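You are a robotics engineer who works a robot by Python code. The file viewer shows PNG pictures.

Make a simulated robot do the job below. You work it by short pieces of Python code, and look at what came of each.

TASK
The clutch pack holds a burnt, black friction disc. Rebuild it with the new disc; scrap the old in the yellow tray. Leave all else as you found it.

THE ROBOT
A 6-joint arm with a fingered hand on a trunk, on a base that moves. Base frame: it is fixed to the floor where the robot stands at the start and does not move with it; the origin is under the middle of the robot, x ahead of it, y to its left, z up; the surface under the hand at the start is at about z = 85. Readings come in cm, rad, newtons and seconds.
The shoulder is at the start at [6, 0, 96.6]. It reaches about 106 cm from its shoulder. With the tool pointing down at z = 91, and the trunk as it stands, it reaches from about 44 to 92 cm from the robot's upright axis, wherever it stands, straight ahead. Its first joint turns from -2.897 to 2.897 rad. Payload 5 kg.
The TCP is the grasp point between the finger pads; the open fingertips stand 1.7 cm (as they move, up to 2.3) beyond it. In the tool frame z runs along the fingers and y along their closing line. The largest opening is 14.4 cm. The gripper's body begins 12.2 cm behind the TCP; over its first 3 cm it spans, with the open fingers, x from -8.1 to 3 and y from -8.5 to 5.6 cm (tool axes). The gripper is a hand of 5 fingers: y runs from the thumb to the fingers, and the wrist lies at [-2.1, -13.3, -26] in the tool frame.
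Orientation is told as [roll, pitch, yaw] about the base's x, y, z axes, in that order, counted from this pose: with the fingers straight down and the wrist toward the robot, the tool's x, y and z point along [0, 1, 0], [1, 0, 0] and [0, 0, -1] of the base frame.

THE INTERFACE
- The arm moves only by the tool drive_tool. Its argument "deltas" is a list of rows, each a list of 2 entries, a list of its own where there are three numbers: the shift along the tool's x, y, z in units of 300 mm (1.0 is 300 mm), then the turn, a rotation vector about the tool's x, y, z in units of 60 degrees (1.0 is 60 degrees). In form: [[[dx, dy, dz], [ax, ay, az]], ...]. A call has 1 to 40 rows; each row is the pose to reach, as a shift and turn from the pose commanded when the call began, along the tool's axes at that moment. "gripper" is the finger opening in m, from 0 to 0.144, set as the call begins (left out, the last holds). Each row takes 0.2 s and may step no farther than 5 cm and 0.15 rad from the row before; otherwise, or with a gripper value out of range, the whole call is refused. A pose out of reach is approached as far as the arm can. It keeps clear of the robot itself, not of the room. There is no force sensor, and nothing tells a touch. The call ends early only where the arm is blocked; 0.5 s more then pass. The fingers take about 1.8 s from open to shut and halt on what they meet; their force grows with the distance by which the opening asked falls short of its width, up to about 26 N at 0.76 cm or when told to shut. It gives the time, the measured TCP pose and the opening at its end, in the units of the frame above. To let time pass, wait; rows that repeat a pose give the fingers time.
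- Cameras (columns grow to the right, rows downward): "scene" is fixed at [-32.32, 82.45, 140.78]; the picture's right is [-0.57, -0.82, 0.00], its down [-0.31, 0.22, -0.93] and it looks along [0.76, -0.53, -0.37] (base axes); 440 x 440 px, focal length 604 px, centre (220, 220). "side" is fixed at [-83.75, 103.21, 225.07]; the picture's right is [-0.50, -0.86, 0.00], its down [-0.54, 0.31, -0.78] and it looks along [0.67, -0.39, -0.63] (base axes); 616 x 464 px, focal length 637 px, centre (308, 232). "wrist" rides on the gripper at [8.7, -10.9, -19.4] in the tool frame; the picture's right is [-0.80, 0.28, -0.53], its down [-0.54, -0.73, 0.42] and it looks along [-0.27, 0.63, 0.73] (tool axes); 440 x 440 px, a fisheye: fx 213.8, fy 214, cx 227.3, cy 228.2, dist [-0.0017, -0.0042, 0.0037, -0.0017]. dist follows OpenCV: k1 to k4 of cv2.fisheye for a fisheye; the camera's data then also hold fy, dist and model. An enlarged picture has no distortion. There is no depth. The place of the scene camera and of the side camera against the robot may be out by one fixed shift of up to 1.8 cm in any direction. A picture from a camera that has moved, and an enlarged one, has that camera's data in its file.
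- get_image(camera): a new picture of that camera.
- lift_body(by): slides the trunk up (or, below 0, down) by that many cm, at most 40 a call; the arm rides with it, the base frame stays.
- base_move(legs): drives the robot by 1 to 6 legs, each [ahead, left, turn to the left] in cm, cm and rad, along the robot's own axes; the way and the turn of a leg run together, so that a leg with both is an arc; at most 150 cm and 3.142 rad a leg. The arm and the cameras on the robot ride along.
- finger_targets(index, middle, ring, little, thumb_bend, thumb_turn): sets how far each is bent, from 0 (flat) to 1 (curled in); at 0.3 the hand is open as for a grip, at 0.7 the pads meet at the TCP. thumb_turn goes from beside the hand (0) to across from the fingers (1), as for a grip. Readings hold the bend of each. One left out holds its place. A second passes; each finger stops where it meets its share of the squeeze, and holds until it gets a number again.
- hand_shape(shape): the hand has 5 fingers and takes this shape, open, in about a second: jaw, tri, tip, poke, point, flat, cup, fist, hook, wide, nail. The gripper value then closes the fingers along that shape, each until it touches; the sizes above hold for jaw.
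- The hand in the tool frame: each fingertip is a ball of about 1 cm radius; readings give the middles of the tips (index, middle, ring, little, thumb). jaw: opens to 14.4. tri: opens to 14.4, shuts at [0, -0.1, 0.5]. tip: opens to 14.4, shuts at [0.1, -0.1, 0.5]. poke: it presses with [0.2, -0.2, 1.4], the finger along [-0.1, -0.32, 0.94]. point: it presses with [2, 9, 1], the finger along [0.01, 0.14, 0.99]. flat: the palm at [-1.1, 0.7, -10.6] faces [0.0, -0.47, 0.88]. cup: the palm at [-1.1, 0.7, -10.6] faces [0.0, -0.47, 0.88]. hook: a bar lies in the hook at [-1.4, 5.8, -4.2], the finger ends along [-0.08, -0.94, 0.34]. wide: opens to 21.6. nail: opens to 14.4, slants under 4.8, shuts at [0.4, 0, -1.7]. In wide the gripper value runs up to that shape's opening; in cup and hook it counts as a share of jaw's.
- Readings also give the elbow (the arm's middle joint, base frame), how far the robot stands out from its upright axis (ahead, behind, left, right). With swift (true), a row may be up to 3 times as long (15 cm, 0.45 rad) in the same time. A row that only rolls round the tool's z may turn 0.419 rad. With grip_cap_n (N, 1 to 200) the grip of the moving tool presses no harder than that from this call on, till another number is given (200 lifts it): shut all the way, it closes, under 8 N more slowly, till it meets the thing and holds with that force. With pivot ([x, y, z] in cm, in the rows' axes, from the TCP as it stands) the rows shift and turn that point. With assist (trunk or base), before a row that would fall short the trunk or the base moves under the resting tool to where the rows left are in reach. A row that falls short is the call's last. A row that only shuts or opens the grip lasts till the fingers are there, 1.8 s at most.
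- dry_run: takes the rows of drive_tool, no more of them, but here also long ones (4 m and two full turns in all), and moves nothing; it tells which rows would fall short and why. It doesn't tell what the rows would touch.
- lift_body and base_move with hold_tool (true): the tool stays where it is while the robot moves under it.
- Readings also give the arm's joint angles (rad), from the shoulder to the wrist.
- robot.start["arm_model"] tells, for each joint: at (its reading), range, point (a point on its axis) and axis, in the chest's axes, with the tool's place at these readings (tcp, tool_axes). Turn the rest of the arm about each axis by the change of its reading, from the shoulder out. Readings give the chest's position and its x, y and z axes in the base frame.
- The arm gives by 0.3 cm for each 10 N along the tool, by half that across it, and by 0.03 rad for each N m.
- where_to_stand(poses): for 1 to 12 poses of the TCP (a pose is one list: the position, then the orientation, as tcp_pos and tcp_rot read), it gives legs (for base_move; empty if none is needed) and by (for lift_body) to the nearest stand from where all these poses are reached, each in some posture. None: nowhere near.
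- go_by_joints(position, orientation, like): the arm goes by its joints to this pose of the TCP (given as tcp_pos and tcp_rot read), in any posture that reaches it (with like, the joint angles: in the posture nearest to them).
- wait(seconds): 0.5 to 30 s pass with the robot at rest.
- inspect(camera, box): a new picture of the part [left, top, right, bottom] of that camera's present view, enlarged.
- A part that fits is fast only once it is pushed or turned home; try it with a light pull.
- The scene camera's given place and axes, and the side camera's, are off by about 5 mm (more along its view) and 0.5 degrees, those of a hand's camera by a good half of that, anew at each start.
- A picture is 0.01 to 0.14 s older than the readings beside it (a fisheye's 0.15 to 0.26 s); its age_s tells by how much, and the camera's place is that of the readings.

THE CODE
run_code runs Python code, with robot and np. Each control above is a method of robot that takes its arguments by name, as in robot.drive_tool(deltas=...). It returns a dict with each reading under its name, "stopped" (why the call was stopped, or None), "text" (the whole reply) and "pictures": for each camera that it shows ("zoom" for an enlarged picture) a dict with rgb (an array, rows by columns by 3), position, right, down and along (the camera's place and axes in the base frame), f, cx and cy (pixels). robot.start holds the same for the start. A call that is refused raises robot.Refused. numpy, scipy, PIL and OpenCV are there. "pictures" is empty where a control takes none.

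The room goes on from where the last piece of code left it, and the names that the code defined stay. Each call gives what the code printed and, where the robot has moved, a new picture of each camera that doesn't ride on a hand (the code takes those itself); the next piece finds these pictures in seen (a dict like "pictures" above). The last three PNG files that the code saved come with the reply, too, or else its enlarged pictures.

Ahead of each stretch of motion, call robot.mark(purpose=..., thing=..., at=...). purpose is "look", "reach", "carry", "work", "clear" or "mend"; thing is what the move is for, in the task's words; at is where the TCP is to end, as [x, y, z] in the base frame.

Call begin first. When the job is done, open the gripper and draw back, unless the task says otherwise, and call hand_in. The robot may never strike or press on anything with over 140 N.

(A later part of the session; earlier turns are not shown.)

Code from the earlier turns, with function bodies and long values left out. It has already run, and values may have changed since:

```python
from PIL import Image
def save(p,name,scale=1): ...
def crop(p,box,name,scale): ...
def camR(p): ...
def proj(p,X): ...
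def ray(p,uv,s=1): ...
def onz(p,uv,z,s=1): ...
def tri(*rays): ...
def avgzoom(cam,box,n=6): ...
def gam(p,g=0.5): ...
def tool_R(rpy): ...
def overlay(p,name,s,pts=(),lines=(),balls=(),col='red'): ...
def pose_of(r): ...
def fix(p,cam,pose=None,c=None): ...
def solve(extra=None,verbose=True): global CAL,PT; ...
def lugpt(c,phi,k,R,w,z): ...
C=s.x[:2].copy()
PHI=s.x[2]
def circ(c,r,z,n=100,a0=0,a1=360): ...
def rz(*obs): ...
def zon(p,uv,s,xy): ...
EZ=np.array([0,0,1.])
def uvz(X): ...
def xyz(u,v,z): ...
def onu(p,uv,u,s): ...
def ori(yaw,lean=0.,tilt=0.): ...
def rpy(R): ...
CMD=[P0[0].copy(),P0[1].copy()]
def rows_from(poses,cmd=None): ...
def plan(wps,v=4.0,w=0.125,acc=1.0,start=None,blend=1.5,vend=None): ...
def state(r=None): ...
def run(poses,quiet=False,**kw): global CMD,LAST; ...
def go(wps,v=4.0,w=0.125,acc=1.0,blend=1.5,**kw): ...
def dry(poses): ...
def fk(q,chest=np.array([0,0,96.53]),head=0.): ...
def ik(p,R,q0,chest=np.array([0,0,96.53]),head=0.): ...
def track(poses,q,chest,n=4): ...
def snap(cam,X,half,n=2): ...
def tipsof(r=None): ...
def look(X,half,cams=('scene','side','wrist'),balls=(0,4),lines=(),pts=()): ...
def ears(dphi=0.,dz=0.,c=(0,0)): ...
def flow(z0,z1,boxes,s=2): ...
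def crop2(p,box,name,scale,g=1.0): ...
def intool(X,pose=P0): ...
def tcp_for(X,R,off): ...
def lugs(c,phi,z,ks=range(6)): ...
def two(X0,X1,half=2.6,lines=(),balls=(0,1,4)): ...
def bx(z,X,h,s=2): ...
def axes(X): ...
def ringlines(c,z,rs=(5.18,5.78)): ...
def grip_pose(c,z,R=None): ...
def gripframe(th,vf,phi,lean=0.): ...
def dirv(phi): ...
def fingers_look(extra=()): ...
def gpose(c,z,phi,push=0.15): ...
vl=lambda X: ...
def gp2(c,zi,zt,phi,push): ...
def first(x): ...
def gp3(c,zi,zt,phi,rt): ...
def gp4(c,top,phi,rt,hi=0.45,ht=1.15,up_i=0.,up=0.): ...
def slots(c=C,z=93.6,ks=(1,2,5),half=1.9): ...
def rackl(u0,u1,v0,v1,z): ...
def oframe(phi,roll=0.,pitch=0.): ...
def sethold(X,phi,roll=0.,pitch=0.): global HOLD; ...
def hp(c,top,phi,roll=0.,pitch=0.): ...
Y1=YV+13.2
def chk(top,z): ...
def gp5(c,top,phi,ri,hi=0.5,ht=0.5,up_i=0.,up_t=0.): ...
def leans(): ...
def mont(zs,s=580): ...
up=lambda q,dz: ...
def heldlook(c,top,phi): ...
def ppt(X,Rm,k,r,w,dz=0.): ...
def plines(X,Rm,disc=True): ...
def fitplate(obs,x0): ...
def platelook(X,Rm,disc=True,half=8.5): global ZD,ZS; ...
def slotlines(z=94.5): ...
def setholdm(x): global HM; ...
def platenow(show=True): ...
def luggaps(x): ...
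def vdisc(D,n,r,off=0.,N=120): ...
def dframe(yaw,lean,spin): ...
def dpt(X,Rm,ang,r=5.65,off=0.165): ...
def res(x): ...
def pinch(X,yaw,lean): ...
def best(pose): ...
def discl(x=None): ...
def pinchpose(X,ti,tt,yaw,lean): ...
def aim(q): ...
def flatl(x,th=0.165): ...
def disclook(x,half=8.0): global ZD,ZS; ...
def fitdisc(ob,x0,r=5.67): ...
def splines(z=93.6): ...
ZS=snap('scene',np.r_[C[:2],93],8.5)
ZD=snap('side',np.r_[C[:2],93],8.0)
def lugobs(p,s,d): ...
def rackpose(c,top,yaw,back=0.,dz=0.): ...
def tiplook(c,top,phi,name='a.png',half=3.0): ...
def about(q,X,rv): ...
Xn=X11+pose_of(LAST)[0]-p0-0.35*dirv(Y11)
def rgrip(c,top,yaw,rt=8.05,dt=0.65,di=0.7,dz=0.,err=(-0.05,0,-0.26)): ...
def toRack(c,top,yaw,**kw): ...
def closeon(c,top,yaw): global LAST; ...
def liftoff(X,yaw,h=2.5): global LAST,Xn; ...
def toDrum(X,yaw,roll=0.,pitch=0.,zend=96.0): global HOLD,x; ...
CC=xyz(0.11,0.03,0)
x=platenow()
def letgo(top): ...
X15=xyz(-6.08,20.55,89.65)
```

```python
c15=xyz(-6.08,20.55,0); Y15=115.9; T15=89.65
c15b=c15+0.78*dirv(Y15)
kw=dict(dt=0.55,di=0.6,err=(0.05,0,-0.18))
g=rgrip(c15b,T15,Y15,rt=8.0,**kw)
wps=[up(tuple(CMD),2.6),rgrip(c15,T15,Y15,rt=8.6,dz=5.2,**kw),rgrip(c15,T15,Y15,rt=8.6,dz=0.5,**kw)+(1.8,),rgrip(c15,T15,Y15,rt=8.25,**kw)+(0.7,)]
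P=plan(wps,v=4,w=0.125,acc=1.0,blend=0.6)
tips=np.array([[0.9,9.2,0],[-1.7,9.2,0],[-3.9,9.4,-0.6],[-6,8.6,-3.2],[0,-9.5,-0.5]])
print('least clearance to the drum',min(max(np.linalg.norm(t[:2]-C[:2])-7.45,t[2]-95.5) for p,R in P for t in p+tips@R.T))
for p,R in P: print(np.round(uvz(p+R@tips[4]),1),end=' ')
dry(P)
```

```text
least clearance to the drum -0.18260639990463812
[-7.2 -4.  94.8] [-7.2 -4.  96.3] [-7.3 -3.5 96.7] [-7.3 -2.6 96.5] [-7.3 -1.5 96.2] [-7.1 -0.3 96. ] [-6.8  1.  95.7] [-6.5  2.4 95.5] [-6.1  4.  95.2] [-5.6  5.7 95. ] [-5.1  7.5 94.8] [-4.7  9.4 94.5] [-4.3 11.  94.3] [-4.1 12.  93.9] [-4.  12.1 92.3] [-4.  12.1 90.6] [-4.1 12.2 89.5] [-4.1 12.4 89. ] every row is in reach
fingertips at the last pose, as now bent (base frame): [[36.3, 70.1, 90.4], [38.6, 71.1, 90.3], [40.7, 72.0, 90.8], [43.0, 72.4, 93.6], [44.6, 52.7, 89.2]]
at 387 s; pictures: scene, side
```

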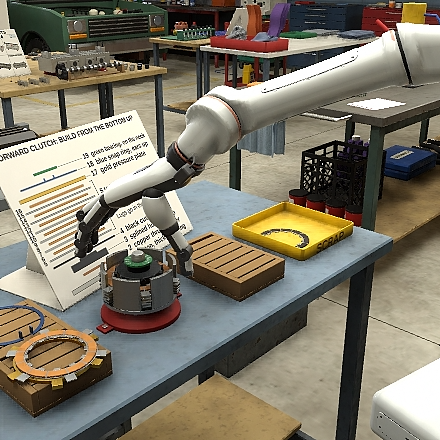

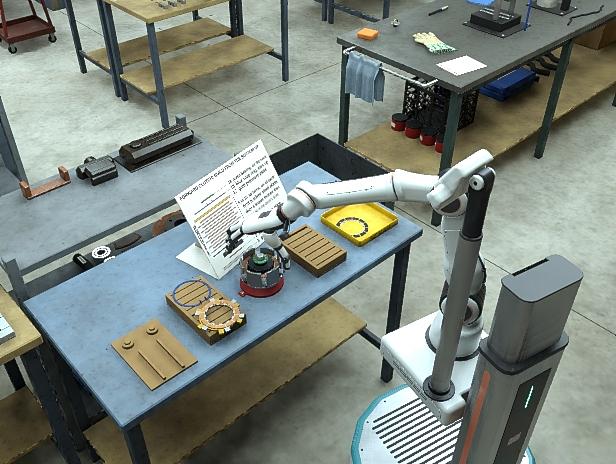

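```python
wps=[up(tuple(CMD),2.8),rgrip(c15,T15,Y15,rt=8.6,dz=7.3,**kw),rgrip(c15,T15,Y15,rt=8.6,dz=0.5,**kw)+(2.0,),rgrip(c15,T15,Y15,rt=8.25,**kw)+(0.7,)]
P=plan(wps,v=4,w=0.125,acc=1.0,blend=0.6)
cl=min(max(np.linalg.norm(t[:2]-C[:2])-7.45,t[2]-95.5) for p,R in P for t in p+tips@R.T); print(cl); assert cl>0.5
robot.mark(purpose='reach',thing='steel plate with its friction disc (last pair on the rack)',at=list(map(float,g[0])))
run(P,gripper=0.165)
tiplook(c15,T15,Y15)
z_=snap('side',X15,11); overlay(z_,'b.png',1.6,lines=rackl(-10.5,9.4,14.5,27.6,88.93),balls=[(t,0.95) for t in tipsof()[[0,4]]])
z_=snap('wrist',X15,10); overlay(z_,'c.png',2,lines=[np.array([xyz(u,v,88.93) for u in np.linspace(-10.5,9,30)]) for v in (14.5,27.6)],balls=[(t,0.95) for t in tipsof()[[0,4]]])
```

```text
0.8213214047324024
t 391.5 tcp uvz [-5.94 21.71 89.54] err [ 0.15  0.09 -0.4 ] rot err deg [-0.04 -0.25 -0.03] w 16.63 stopped None
 tips uvz [[-8.41, 30.62, 90.37], [-6.07, 31.13, 90.23], [-3.76, 31.56, 90.78], [-1.49, 31.45, 93.48], [-4.31, 12.54, 89.32]]
 tool [[0.86, 9.24, -0.21], [-1.54, 9.32, -0.07], [-3.88, 9.37, -0.63], [-6.09, 9.05, -3.37], [0.01, -9.31, -0.4]] [0.27, 0.26, 0.26, 0.22, 0.06, 0.98] q [-0.85, 0.634, 0.0, 1.229, 0.4, 1.246, -1.77]
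index r 10.34 side -0.05 depth -0.72
thumb r -8.2 side 0.12 depth 0.33
at 391 s; pictures: scene, side, a.png, b.png, c.png
```

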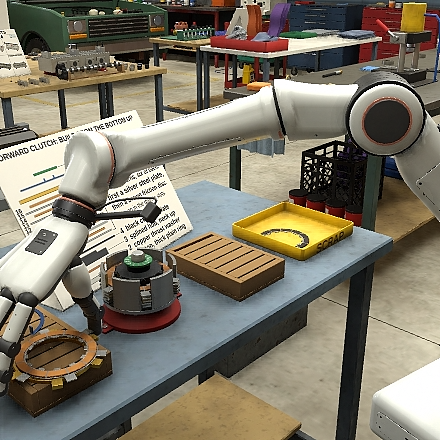

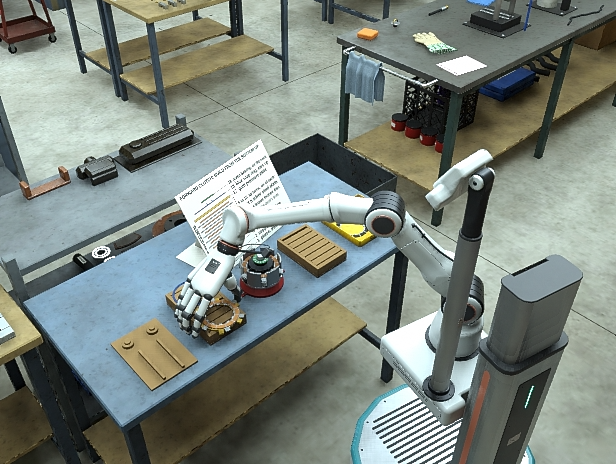

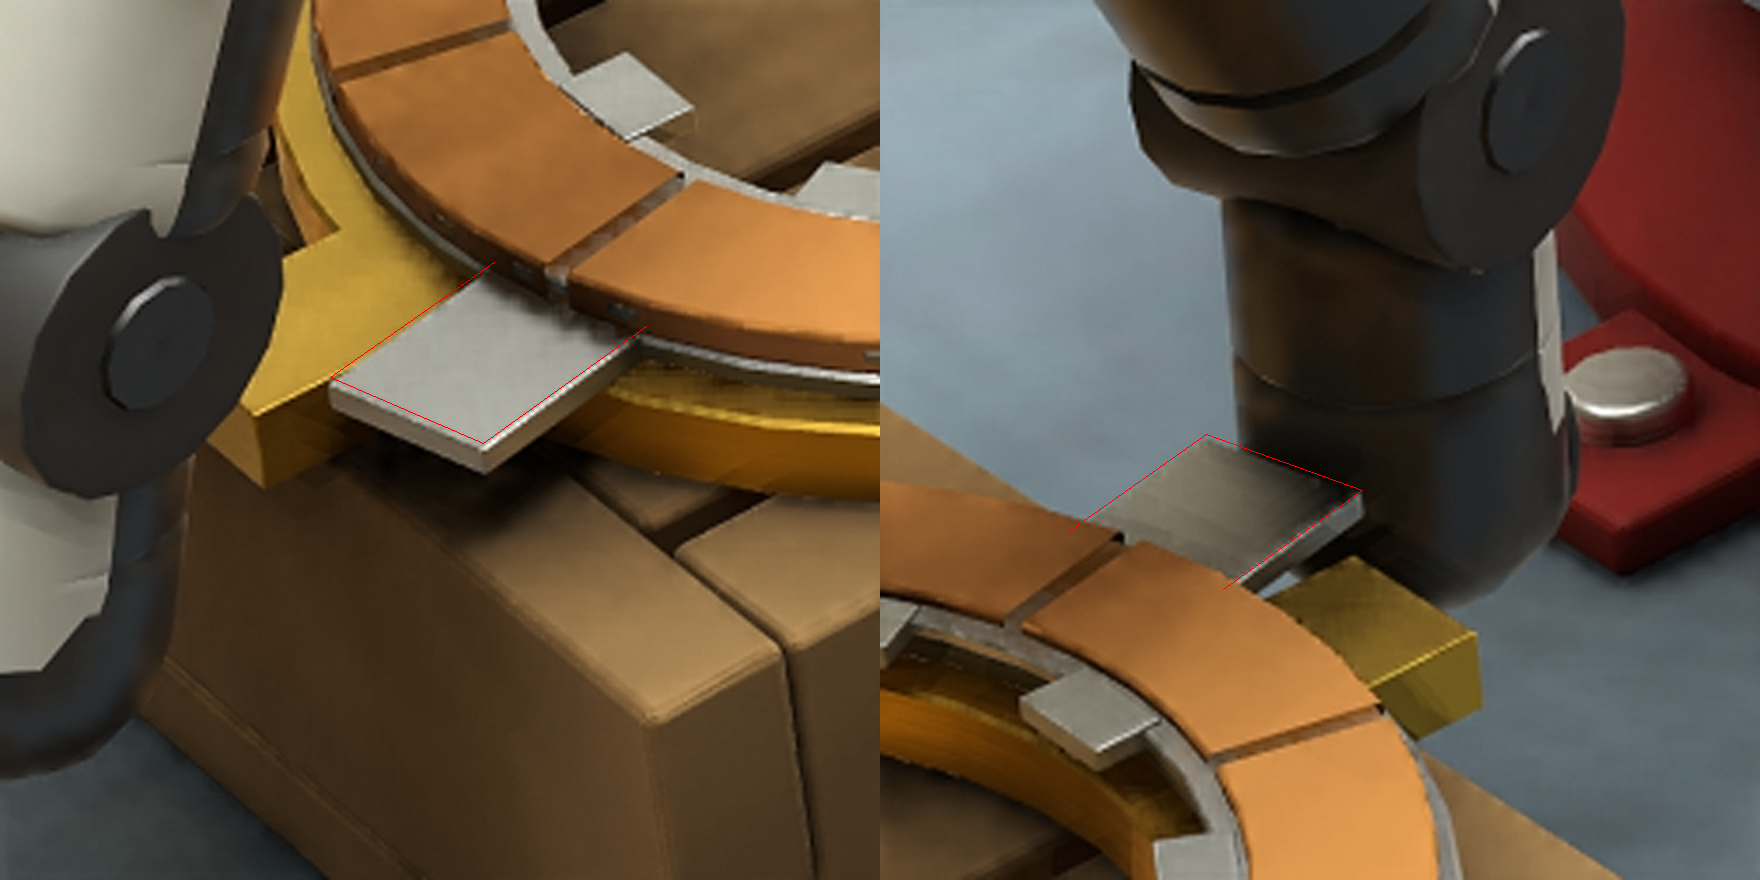

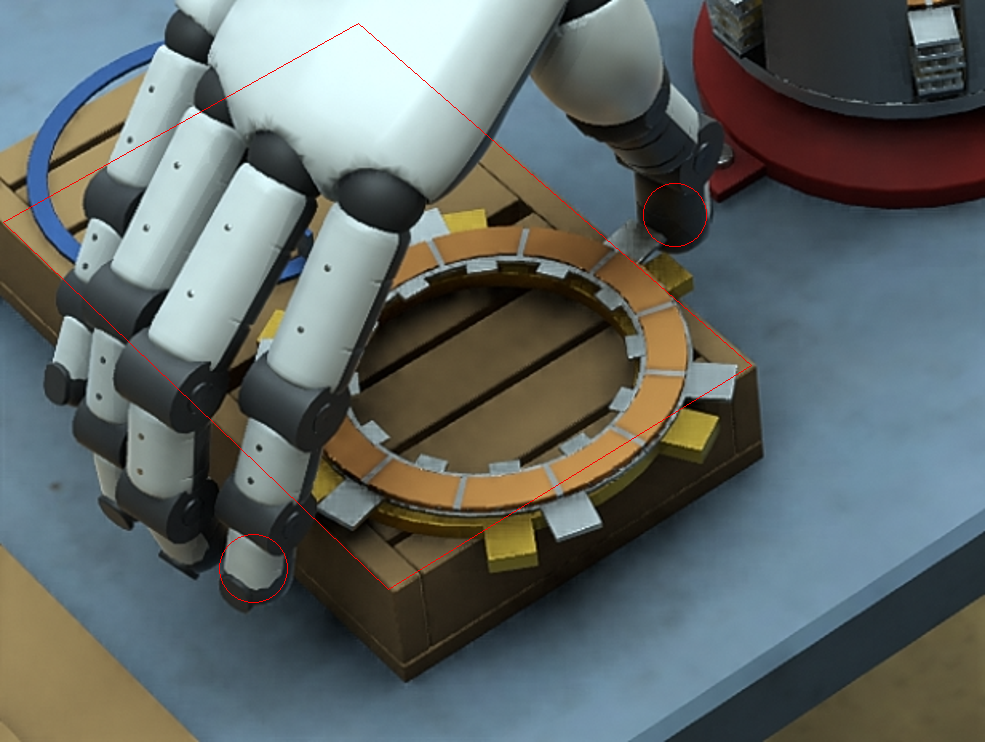

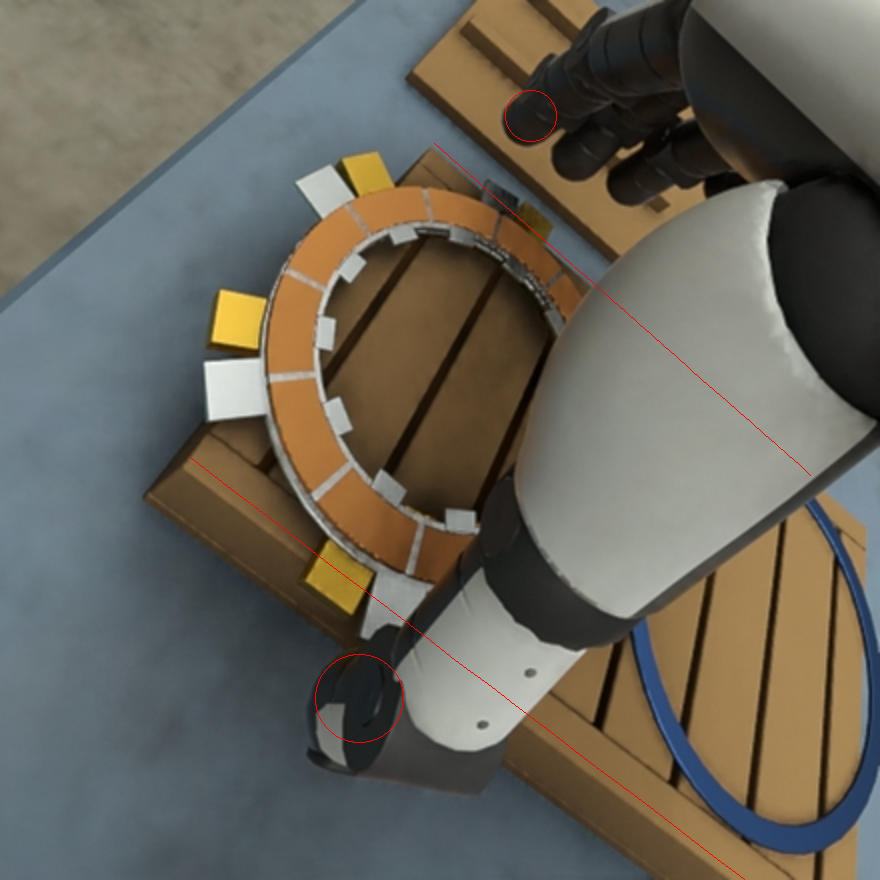

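```python
go([(CMD[0]+1.0*dirv(Y15)-0.14*EZ-0.03*dirv(Y15+90),CMD[1])],v=0.35,acc=0.25)
closeon(c15+0.3*dirv(Y15),T15,Y15)
```

```text
t 392.6 tcp uvz [-6.03 22.74 89.17] err [ 0.04  0.04 -0.17] rot err deg [ 0.1  -0.34 -0.1 ] w 16.43 stopped None
 tips uvz [[-8.51, 31.65, 89.98], [-6.16, 32.17, 89.84], [-3.86, 32.6, 90.38], [-1.58, 32.5, 93.08], [-4.38, 13.42, 88.82]]
 tool [[0.86, 9.24, -0.21], [-1.54, 9.32, -0.07], [-3.88, 9.37, -0.63], [-6.09, 9.05, -3.37], [0.03, -9.47, -0.27]] [0.27, 0.26, 0.26, 0.22, 0.06, 0.97] q [-0.864, 0.649, 0.0, 1.211, 0.4, 1.236, -1.751]
t 394.3 tcp uvz [-6.03 22.75 89.14] err [ 0.04  0.03 -0.14] rot err deg [-0.08 -0.32 -0.04] w 14.1 stopped None
 tips uvz [[-7.97, 28.46, 88.9], [-6.15, 32.17, 89.84], [-3.85, 32.6, 90.39], [-1.57, 32.5, 93.09], [-4.47, 13.31, 88.97]]
 tool [[0.9, 5.93, 0.65], [-1.54, 9.32, -0.07], [-3.88, 9.37, -0.63], [-6.09, 9.05, -3.37], [0.13, -9.56, -0.48]] [0.43, 0.26, 0.26, 0.22, 0.01, 0.97] q [-0.864, 0.649, 0.0, 1.215, 0.403, 1.234, -1.754]
index r 7.83 side 0.02 depth 0.75
thumb r -7.72 side 0.09 depth 0.68
at 394 s; pictures: scene, side, a.png, b.png
```

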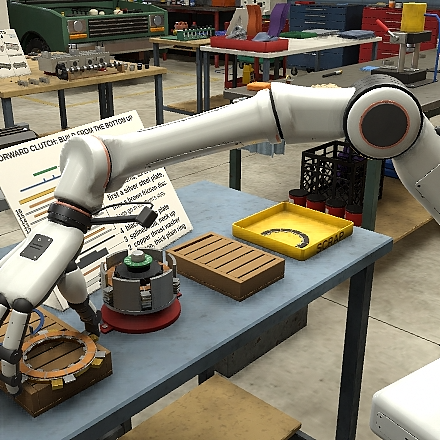

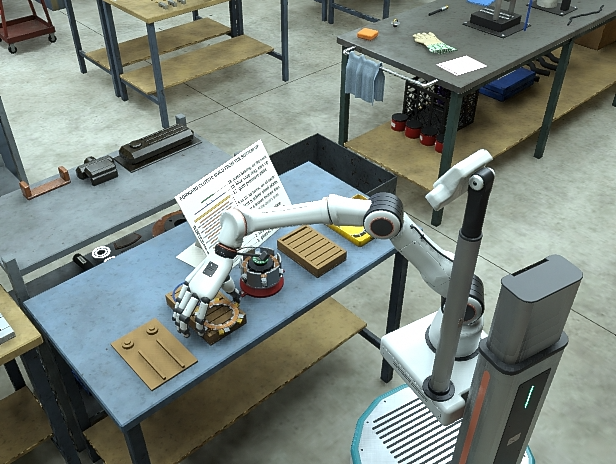

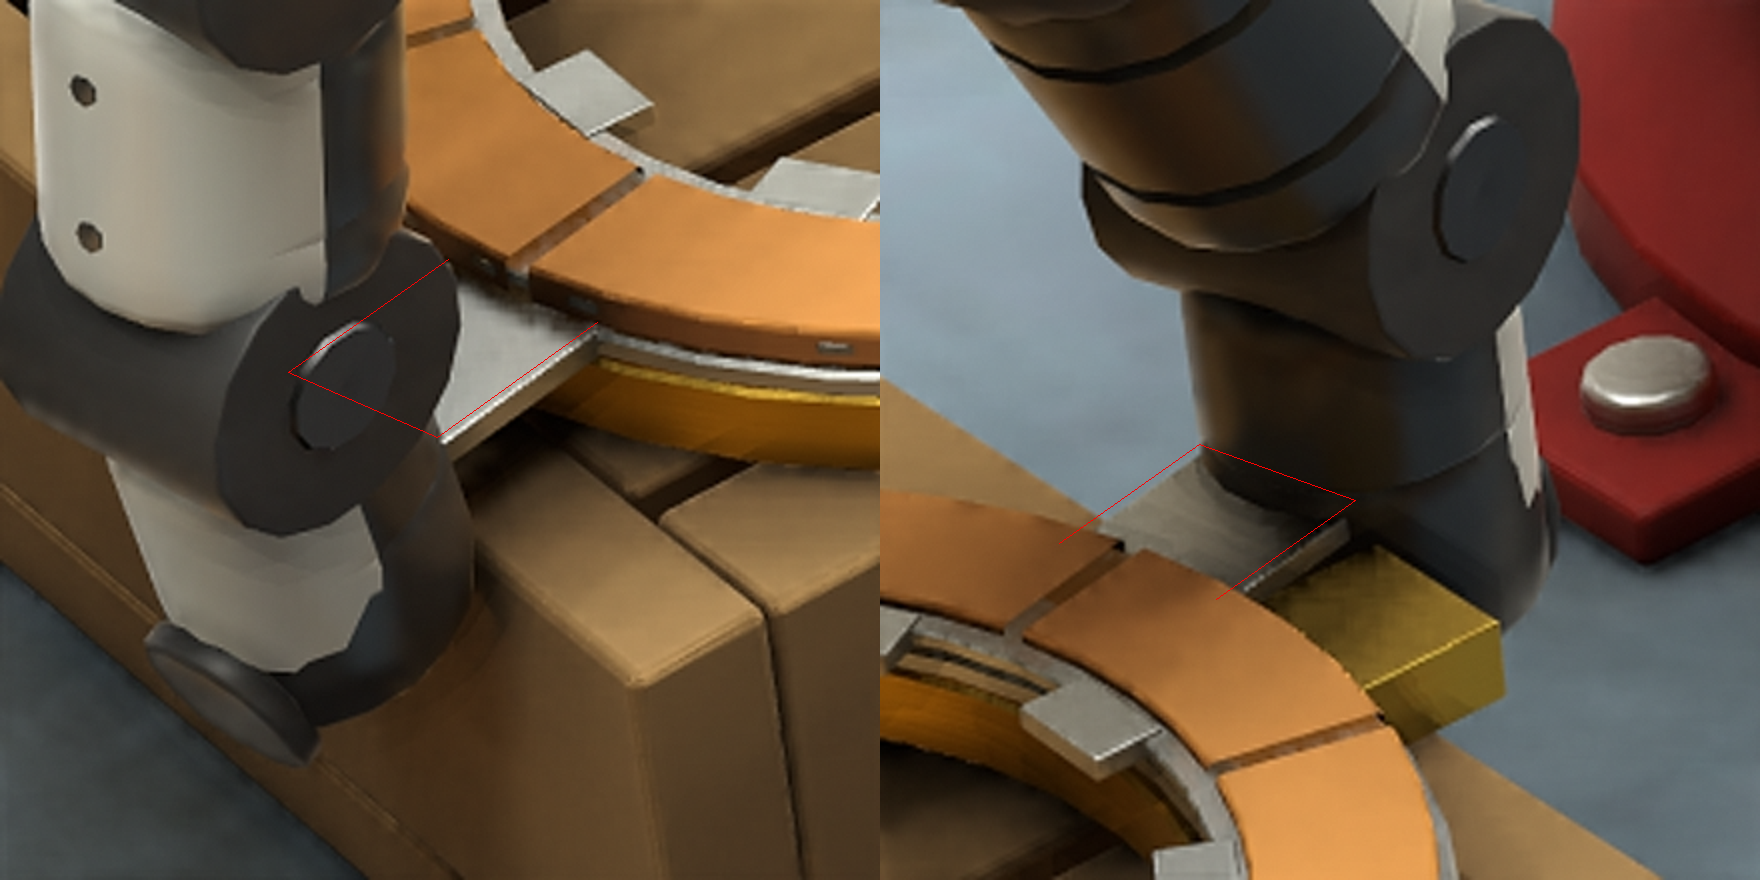

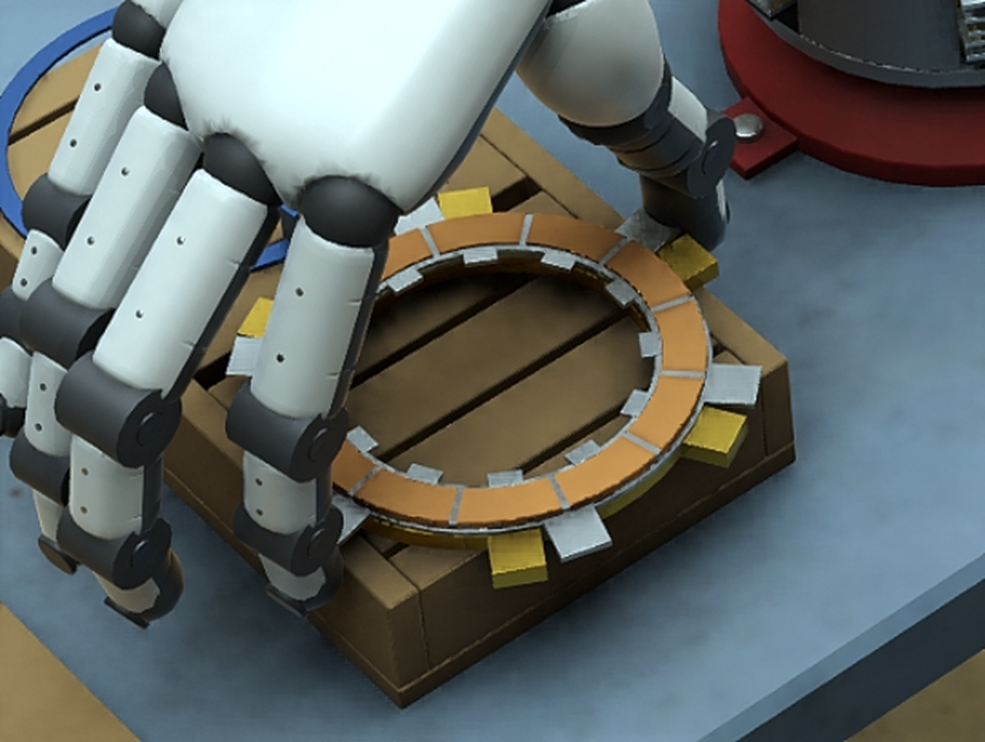

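```python
liftoff(np.r_[c15[:2],T15]+0.33*dirv(Y15),Y15)
```

```text
t 396.4 tcp uvz [-5.93 22.8  91.76] err [-0.07 -0.02 -0.26] rot err deg [-0.27 -0.23 -0.03] w 14.09 stopped None
 tips uvz [[-7.86, 28.51, 91.54], [-6.05, 32.22, 92.49], [-3.74, 32.64, 93.04], [-1.47, 32.53, 95.75], [-4.33, 13.27, 91.56]]
 tool [[0.9, 5.93, 0.65], [-1.54, 9.32, -0.07], [-3.88, 9.37, -0.63], [-6.09, 9.05, -3.37], [0.11, -9.65, -0.49]] [0.43, 0.26, 0.26, 0.22, 0.01, 0.97] q [-0.862, 0.632, 0.0, 1.176, 0.367, 1.283, -1.73]
index r 7.81 side 0.0 depth 0.73
thumb r -7.83 side 0.07 depth 0.71
at 396 s; pictures: scene, side, b.png, c.png, a.png
```

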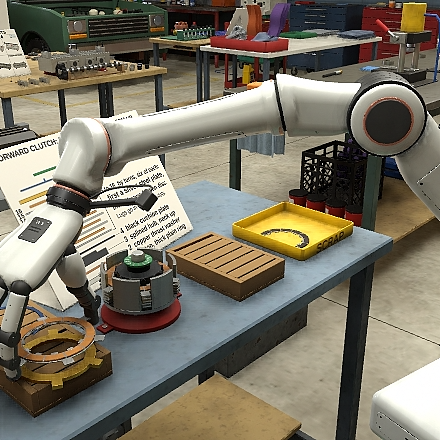

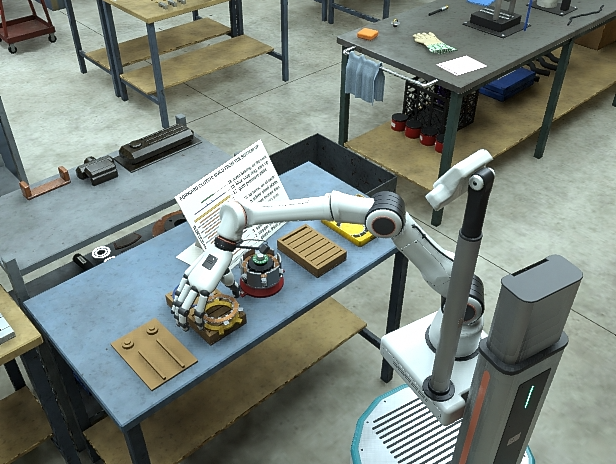

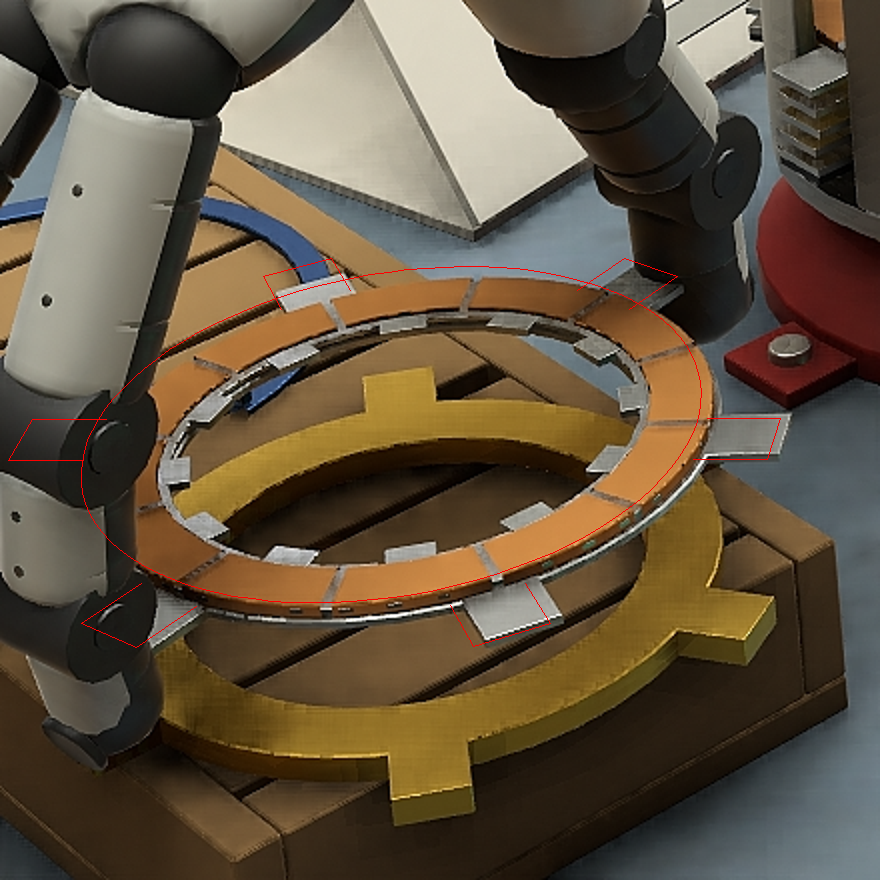

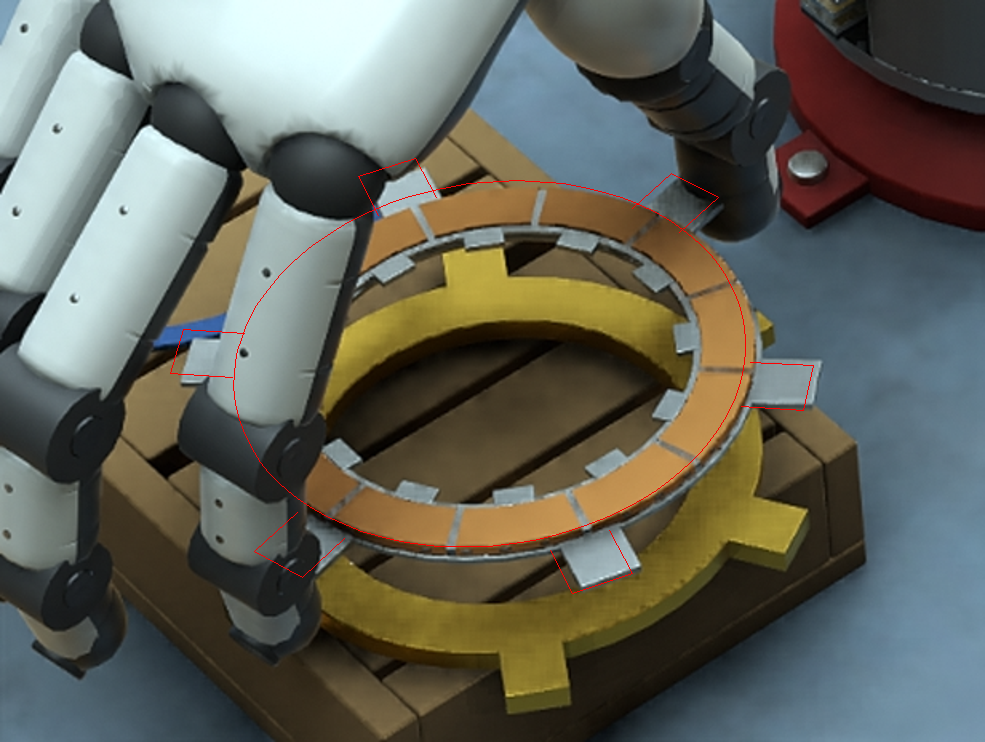

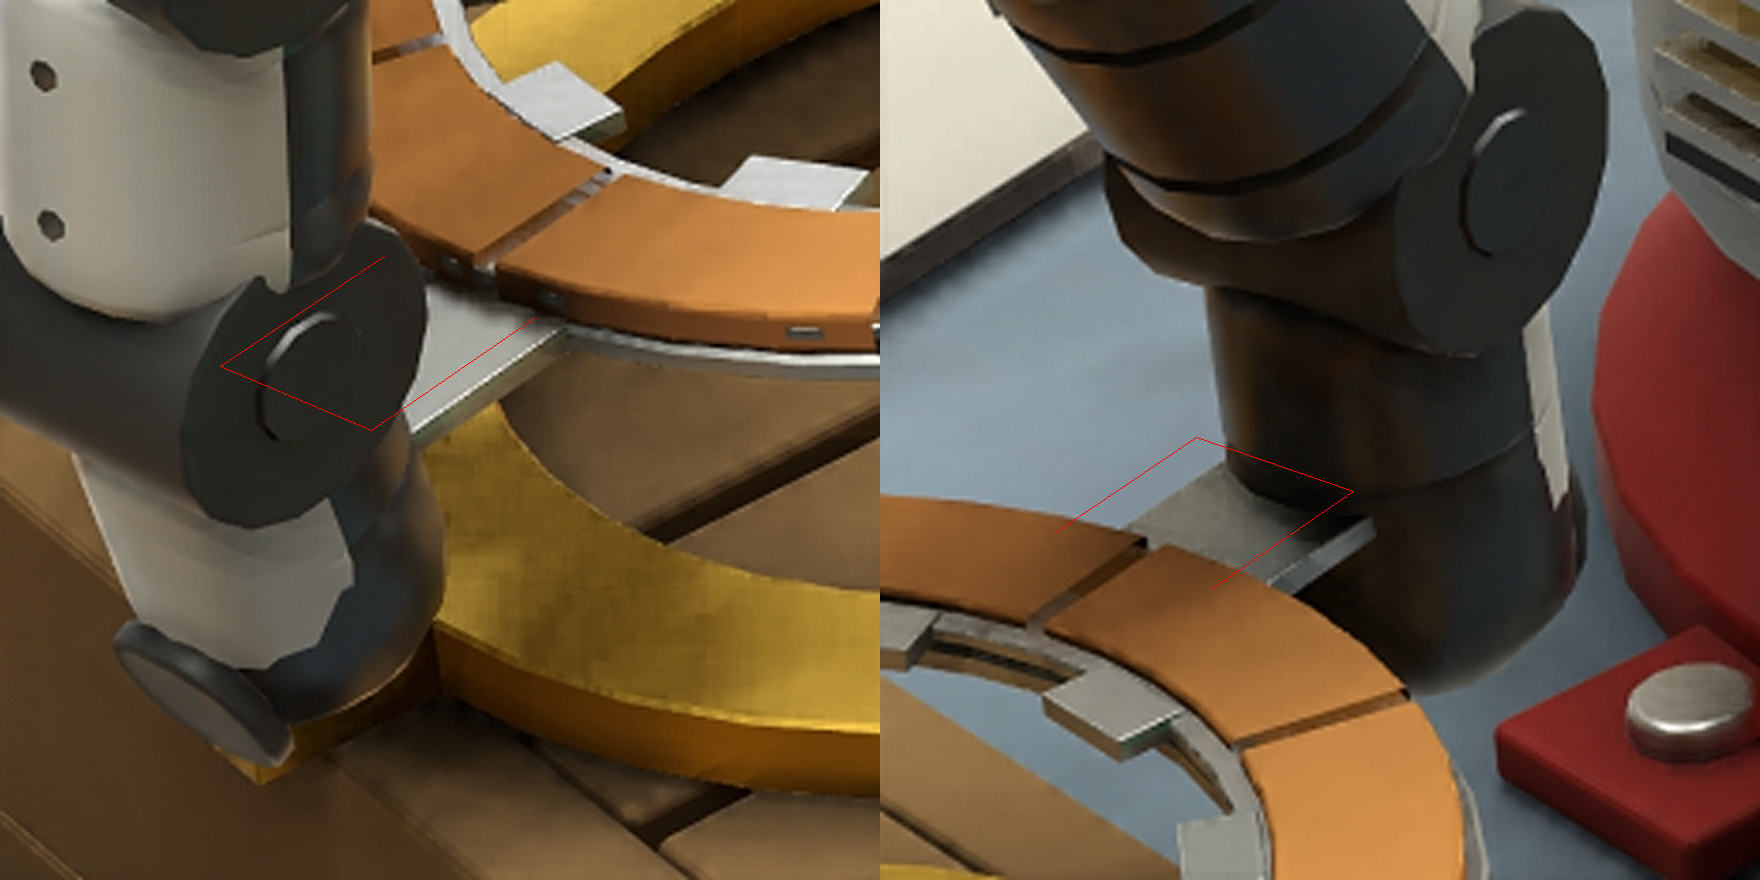

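```python
obs=lugobs(ZS,2,{1:[(484,638),(561,619)],2:[(778,452),(790,413)],3:[(682,286),None],4:[(340,274),(274,291)]})
obs+=lugobs(ZD,1.6,{1:[(583,586),(640,567)],2:[(812,404),(821,360)],3:[(723,203),None],4:[(424,166),None],5:[(190,339),(181,380)]})
x=fitplate(obs,np.r_[Xn,Y15,2,0])
toDrum(x[:3]+0.08*EZ+0.1*dirv(Y15),x[3],x[4],x[5])
```

```text
fit uvz [-6.04 20.7  92.07] phi,roll,pitch [116.23   1.82   0.62] res [ 1.6  1.1  0.4 -3.9 -1.   2.5 -0.9  2.5  2.7 -3.2  0.5 -0.4 -1.4  1.2 -1.6  0.5  0.9 -1.2 -1.   0.7 -0.9  1.4  1.8 -3.4 -1.3  2.1  1.8 -0.9 -2.   1.1]
t 400.6 tcp uvz [ 1.83  0.38 95.71] err [ 0.13  0.04 -0.1 ] rot err deg [ 0.11 -0.02 -0.15] w 14.08 stopped None
 tips uvz [[6.75, 3.86, 95.4], [10.81, 3.22, 96.4], [11.88, 1.16, 97.03], [12.4, -0.96, 99.81], [-6.84, -3.88, 95.61]]
 tool [[0.9, 5.93, 0.65], [-1.54, 9.32, -0.07], [-3.88, 9.37, -0.63], [-6.09, 9.05, -3.37], [0.11, -9.65, -0.49]] [0.43, 0.26, 0.26, 0.22, 0.01, 0.97] q [-0.719, 0.126, 0.0, 1.789, -0.243, 0.607, -0.075]
plate by readings [-0.13 -0.04 96.1 ] [42.88 -0.08 -0.07]
at 401 s; pictures: scene, side, b.png, c.png
```

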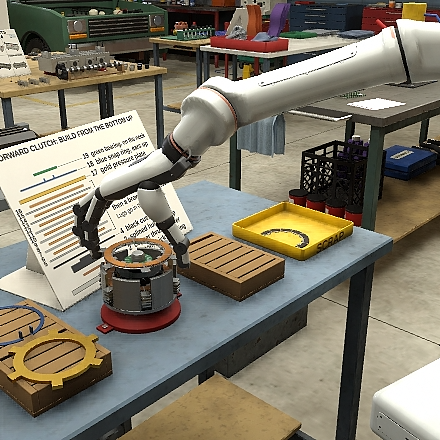

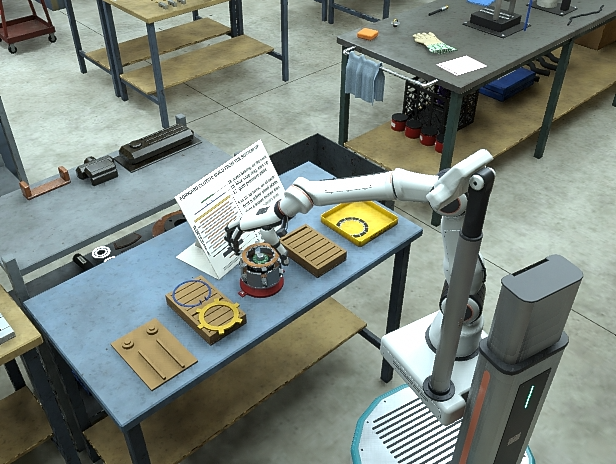

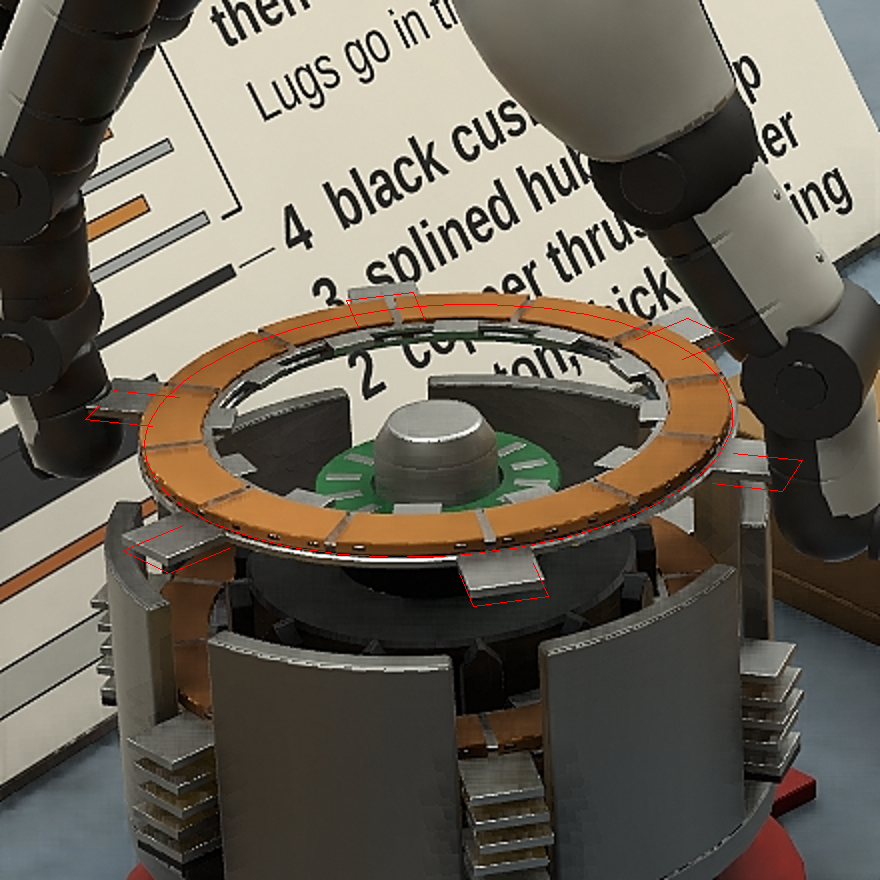

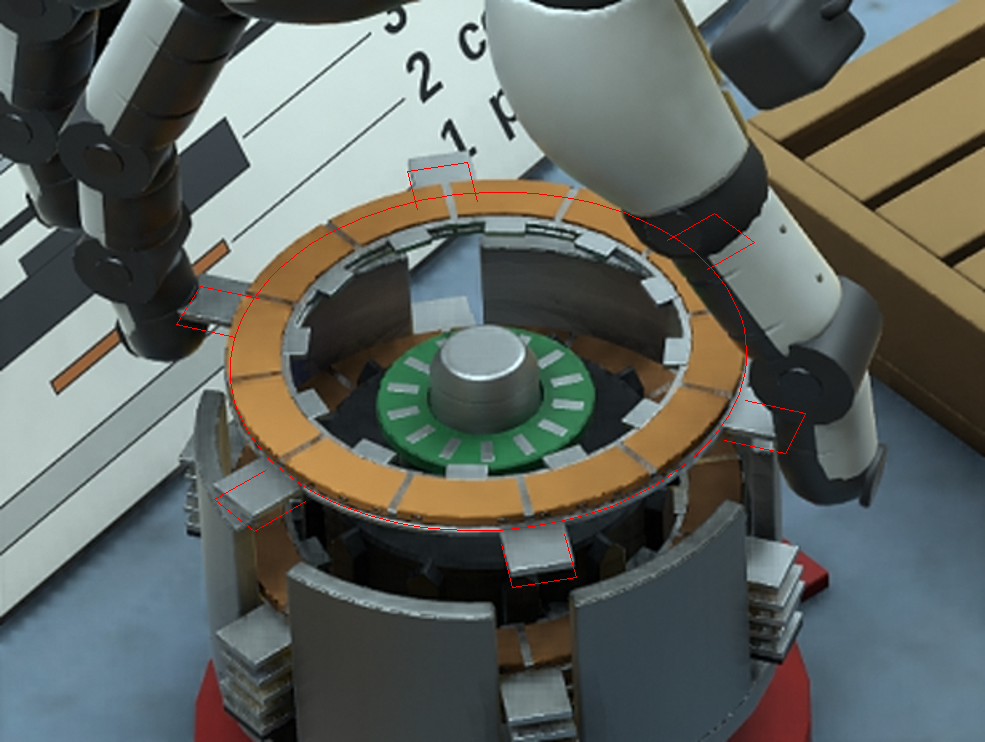

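```python
obs=lugobs(ZS,2,{0:[None,(88,406)],1:[(120,534),(166,556)],2:[(470,590),(545,583)],4:[(728,327),(686,310)],5:[(414,281),(347,287)]})
obs+=lugobs(ZD,1.6,{0:[None,(179,314)],1:[(213,485),(251,516)],2:[(509,575),(573,567)],5:[(467,151),(407,157)]})
x=fitplate(obs,x); luggaps(x)
ob=[(ZS,2,a,uv) for a,uv in {0:(167,384),30:(143,447),60:(201,508),90:(329,541),120:(490,539),150:(632,498),180:(721,440),210:(724,378),240:(650,326),270:(530,298),300:(391,299),330:(260,330)}.items()]
ob+=[(ZD,1.6,a,uv) for a,uv in {0:(247,296),30:(231,381),60:(281,461),90:(393,512),120:(527,515),150:(651,472),180:(726,395),270:(574,188),300:(447,184),330:(329,224)}.items()]
f=fitdisc(ob,x,5.62)
```

```text
fit uvz [ 0.02 -0.14 96.3 ] phi,roll,pitch [42.61  0.13  0.1 ] res [-3.2 -1.4  1.   0.4  0.2  1.4 -0.1  1.9 -0.7 -0.9  4.3  0.5  0.6 -1.6 -0.9 -0.2 -0.1  1.4 -3.2 -3.1 -0.5  0.3  0.8  0.9  0.7 -0.8  0.2 -1.8  0.5  0.2  0.3
  2.2]
lug: tangential offset, top z [(0, -0.15, 96.31), (1, -0.03, 96.32), (2, 0.1, 96.31), (3, 0.12, 96.29), (4, 0.01, 96.28), (5, -0.12, 96.29)]
disc [ 0.05 -0.12 96.44] [42.48 -0.13 -0.17] rms 2.0
at 401 s; pictures: none, as the robot has not moved
```

```python
setholdm(x); HOLD=HM
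CC=xyz(0.07,0.0,0)
go([hp(CC,95.3,PHI,-0.1,0),hp(CC,94.65,PHI,-0.1,0)],v=0.8,acc=0.5,blend=0.1)
x=platenow(); luggaps(x); platelook(x[:3],oframe(*x[3:]),disc=False); slots(z=94.6,half=1.6).save('a.png')
```

```text
t 401.9 tcp uvz [ 1.93  0.56 94.29] err [-0.05 -0.04 -0.23] rot err deg [-0.25 -0.03  0.12] w 14.08 stopped None
 tips uvz [[6.85, 4.05, 93.98], [10.92, 3.4, 94.98], [11.98, 1.34, 95.61], [12.5, -0.78, 98.39], [-6.74, -3.7, 94.19]]
 tool [[0.9, 5.93, 0.65], [-1.54, 9.32, -0.07], [-3.88, 9.37, -0.63], [-6.09, 9.05, -3.37], [0.11, -9.65, -0.49]] [0.43, 0.26, 0.26, 0.22, 0.01, 0.97] q [-0.723, 0.136, 0.0, 1.813, -0.243, 0.567, -0.051]
plate by readings [ 0.12  0.04 94.88] [42.61  0.13  0.1 ]
lug: tangential offset, top z [(0, -0.04, 94.89), (1, -0.14, 94.9), (2, -0.11, 94.89), (3, 0.01, 94.87), (4, 0.11, 94.86), (5, 0.08, 94.87)]
at 402 s; pictures: scene, side, b.png, c.png, a.png
```

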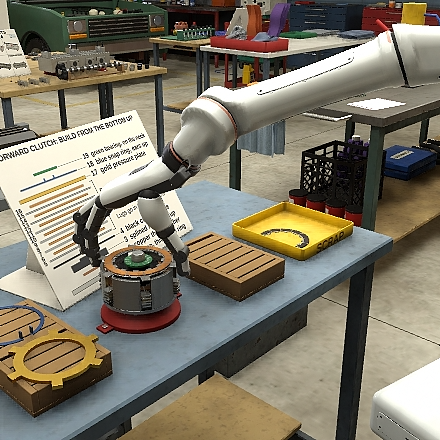

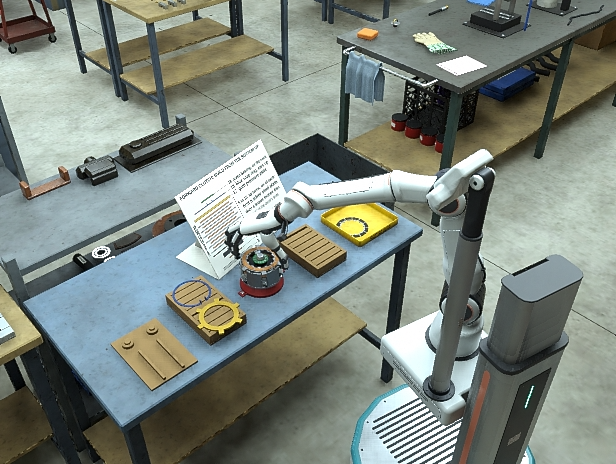

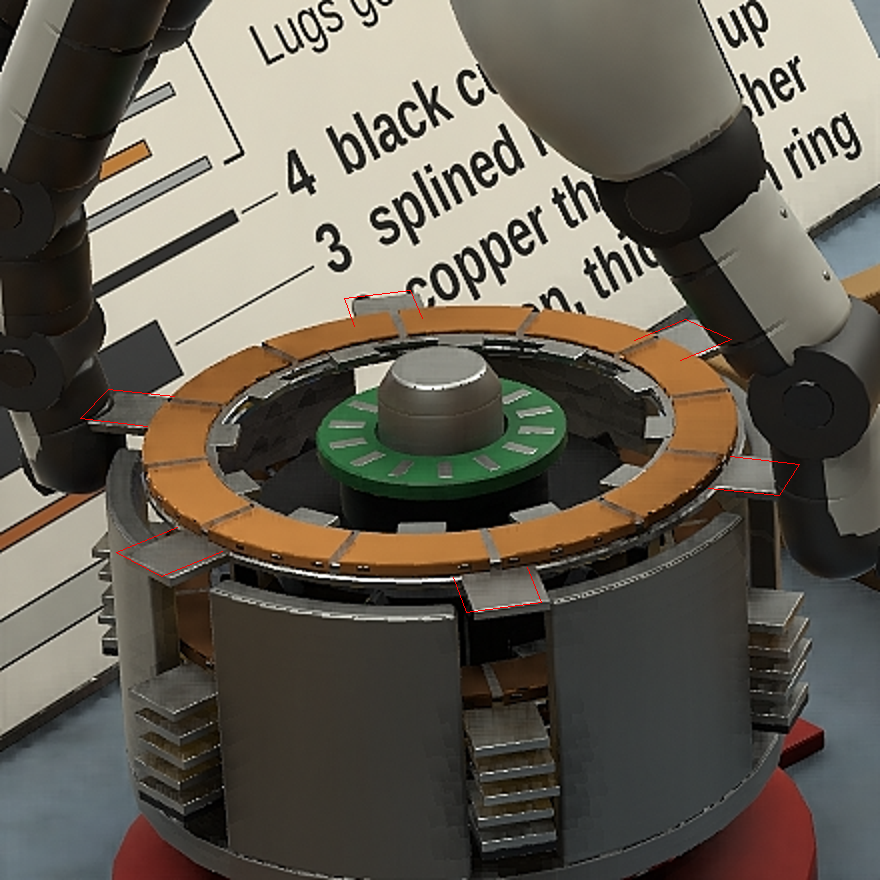

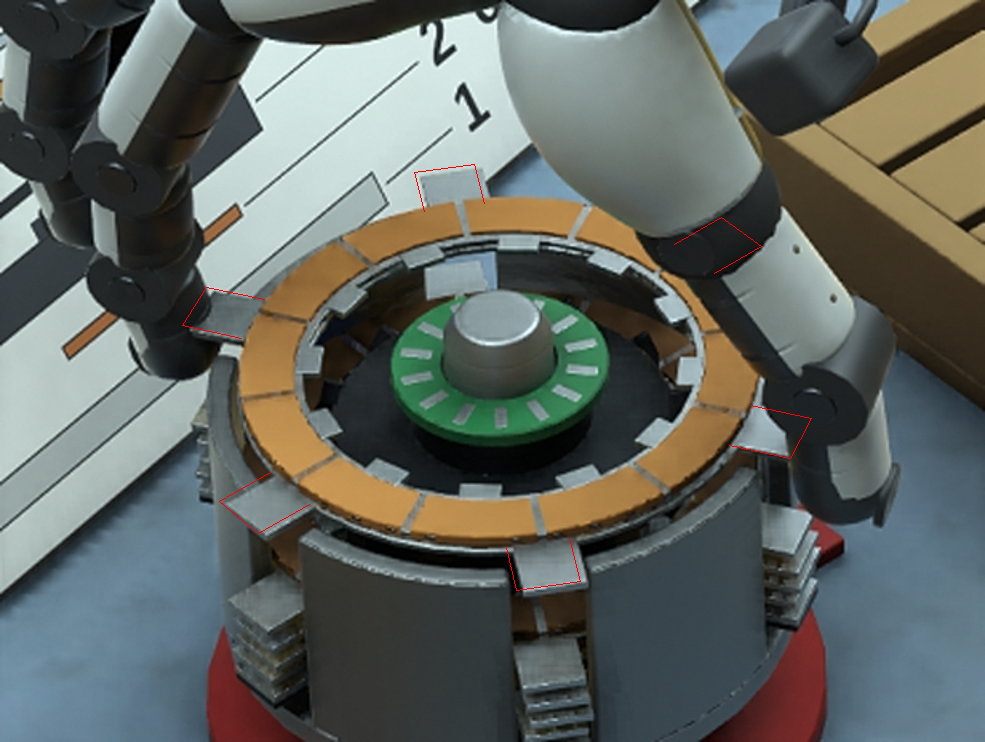

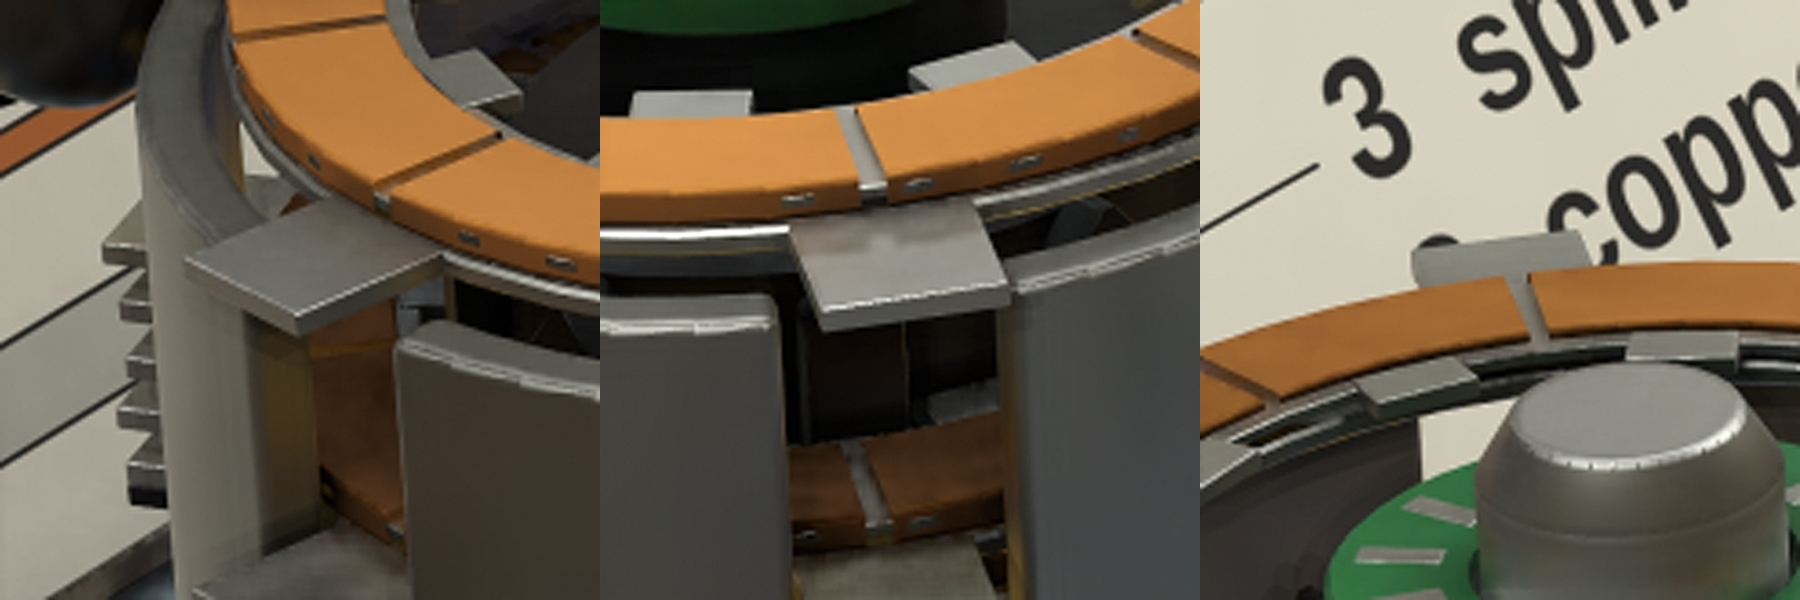

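```python
CC=xyz(0.09,0.0,0)
go([hp(CC,93.1,PHI,-0.1,0.3)],v=0.5,acc=0.4)
x=platenow(); luggaps(x); platelook(x[:3],oframe(*x[3:]),disc=False); slots(z=93.0,half=1.9).save('a.png')
```

```text
t 403.1 tcp uvz [ 1.85  0.61 92.75] err [ 0.05 -0.09 -0.23] rot err deg [-0.23 -0.03  0.29] w 14.1 stopped None
 tips uvz [[6.78, 4.08, 92.46], [10.84, 3.42, 93.48], [11.89, 1.35, 94.12], [12.4, -0.77, 96.9], [-6.83, -3.63, 92.6]]
 tool [[0.9, 5.93, 0.65], [-1.54, 9.32, -0.07], [-3.88, 9.37, -0.63], [-6.09, 9.05, -3.37], [0.11, -9.65, -0.49]] [0.43, 0.26, 0.26, 0.22, 0.01, 0.97] q [-0.723, 0.145, 0.0, 1.843, -0.237, 0.511, -0.026]
plate by readings [ 0.04  0.09 93.33] [42.44  0.12  0.39]
lug: tangential offset, top z [(0, 0.03, 93.37), (1, -0.07, 93.36), (2, -0.13, 93.32), (3, -0.09, 93.29), (4, 0.01, 93.3), (5, 0.07, 93.34)]
at 403 s; pictures: scene, side, b.png, c.png, a.png
```

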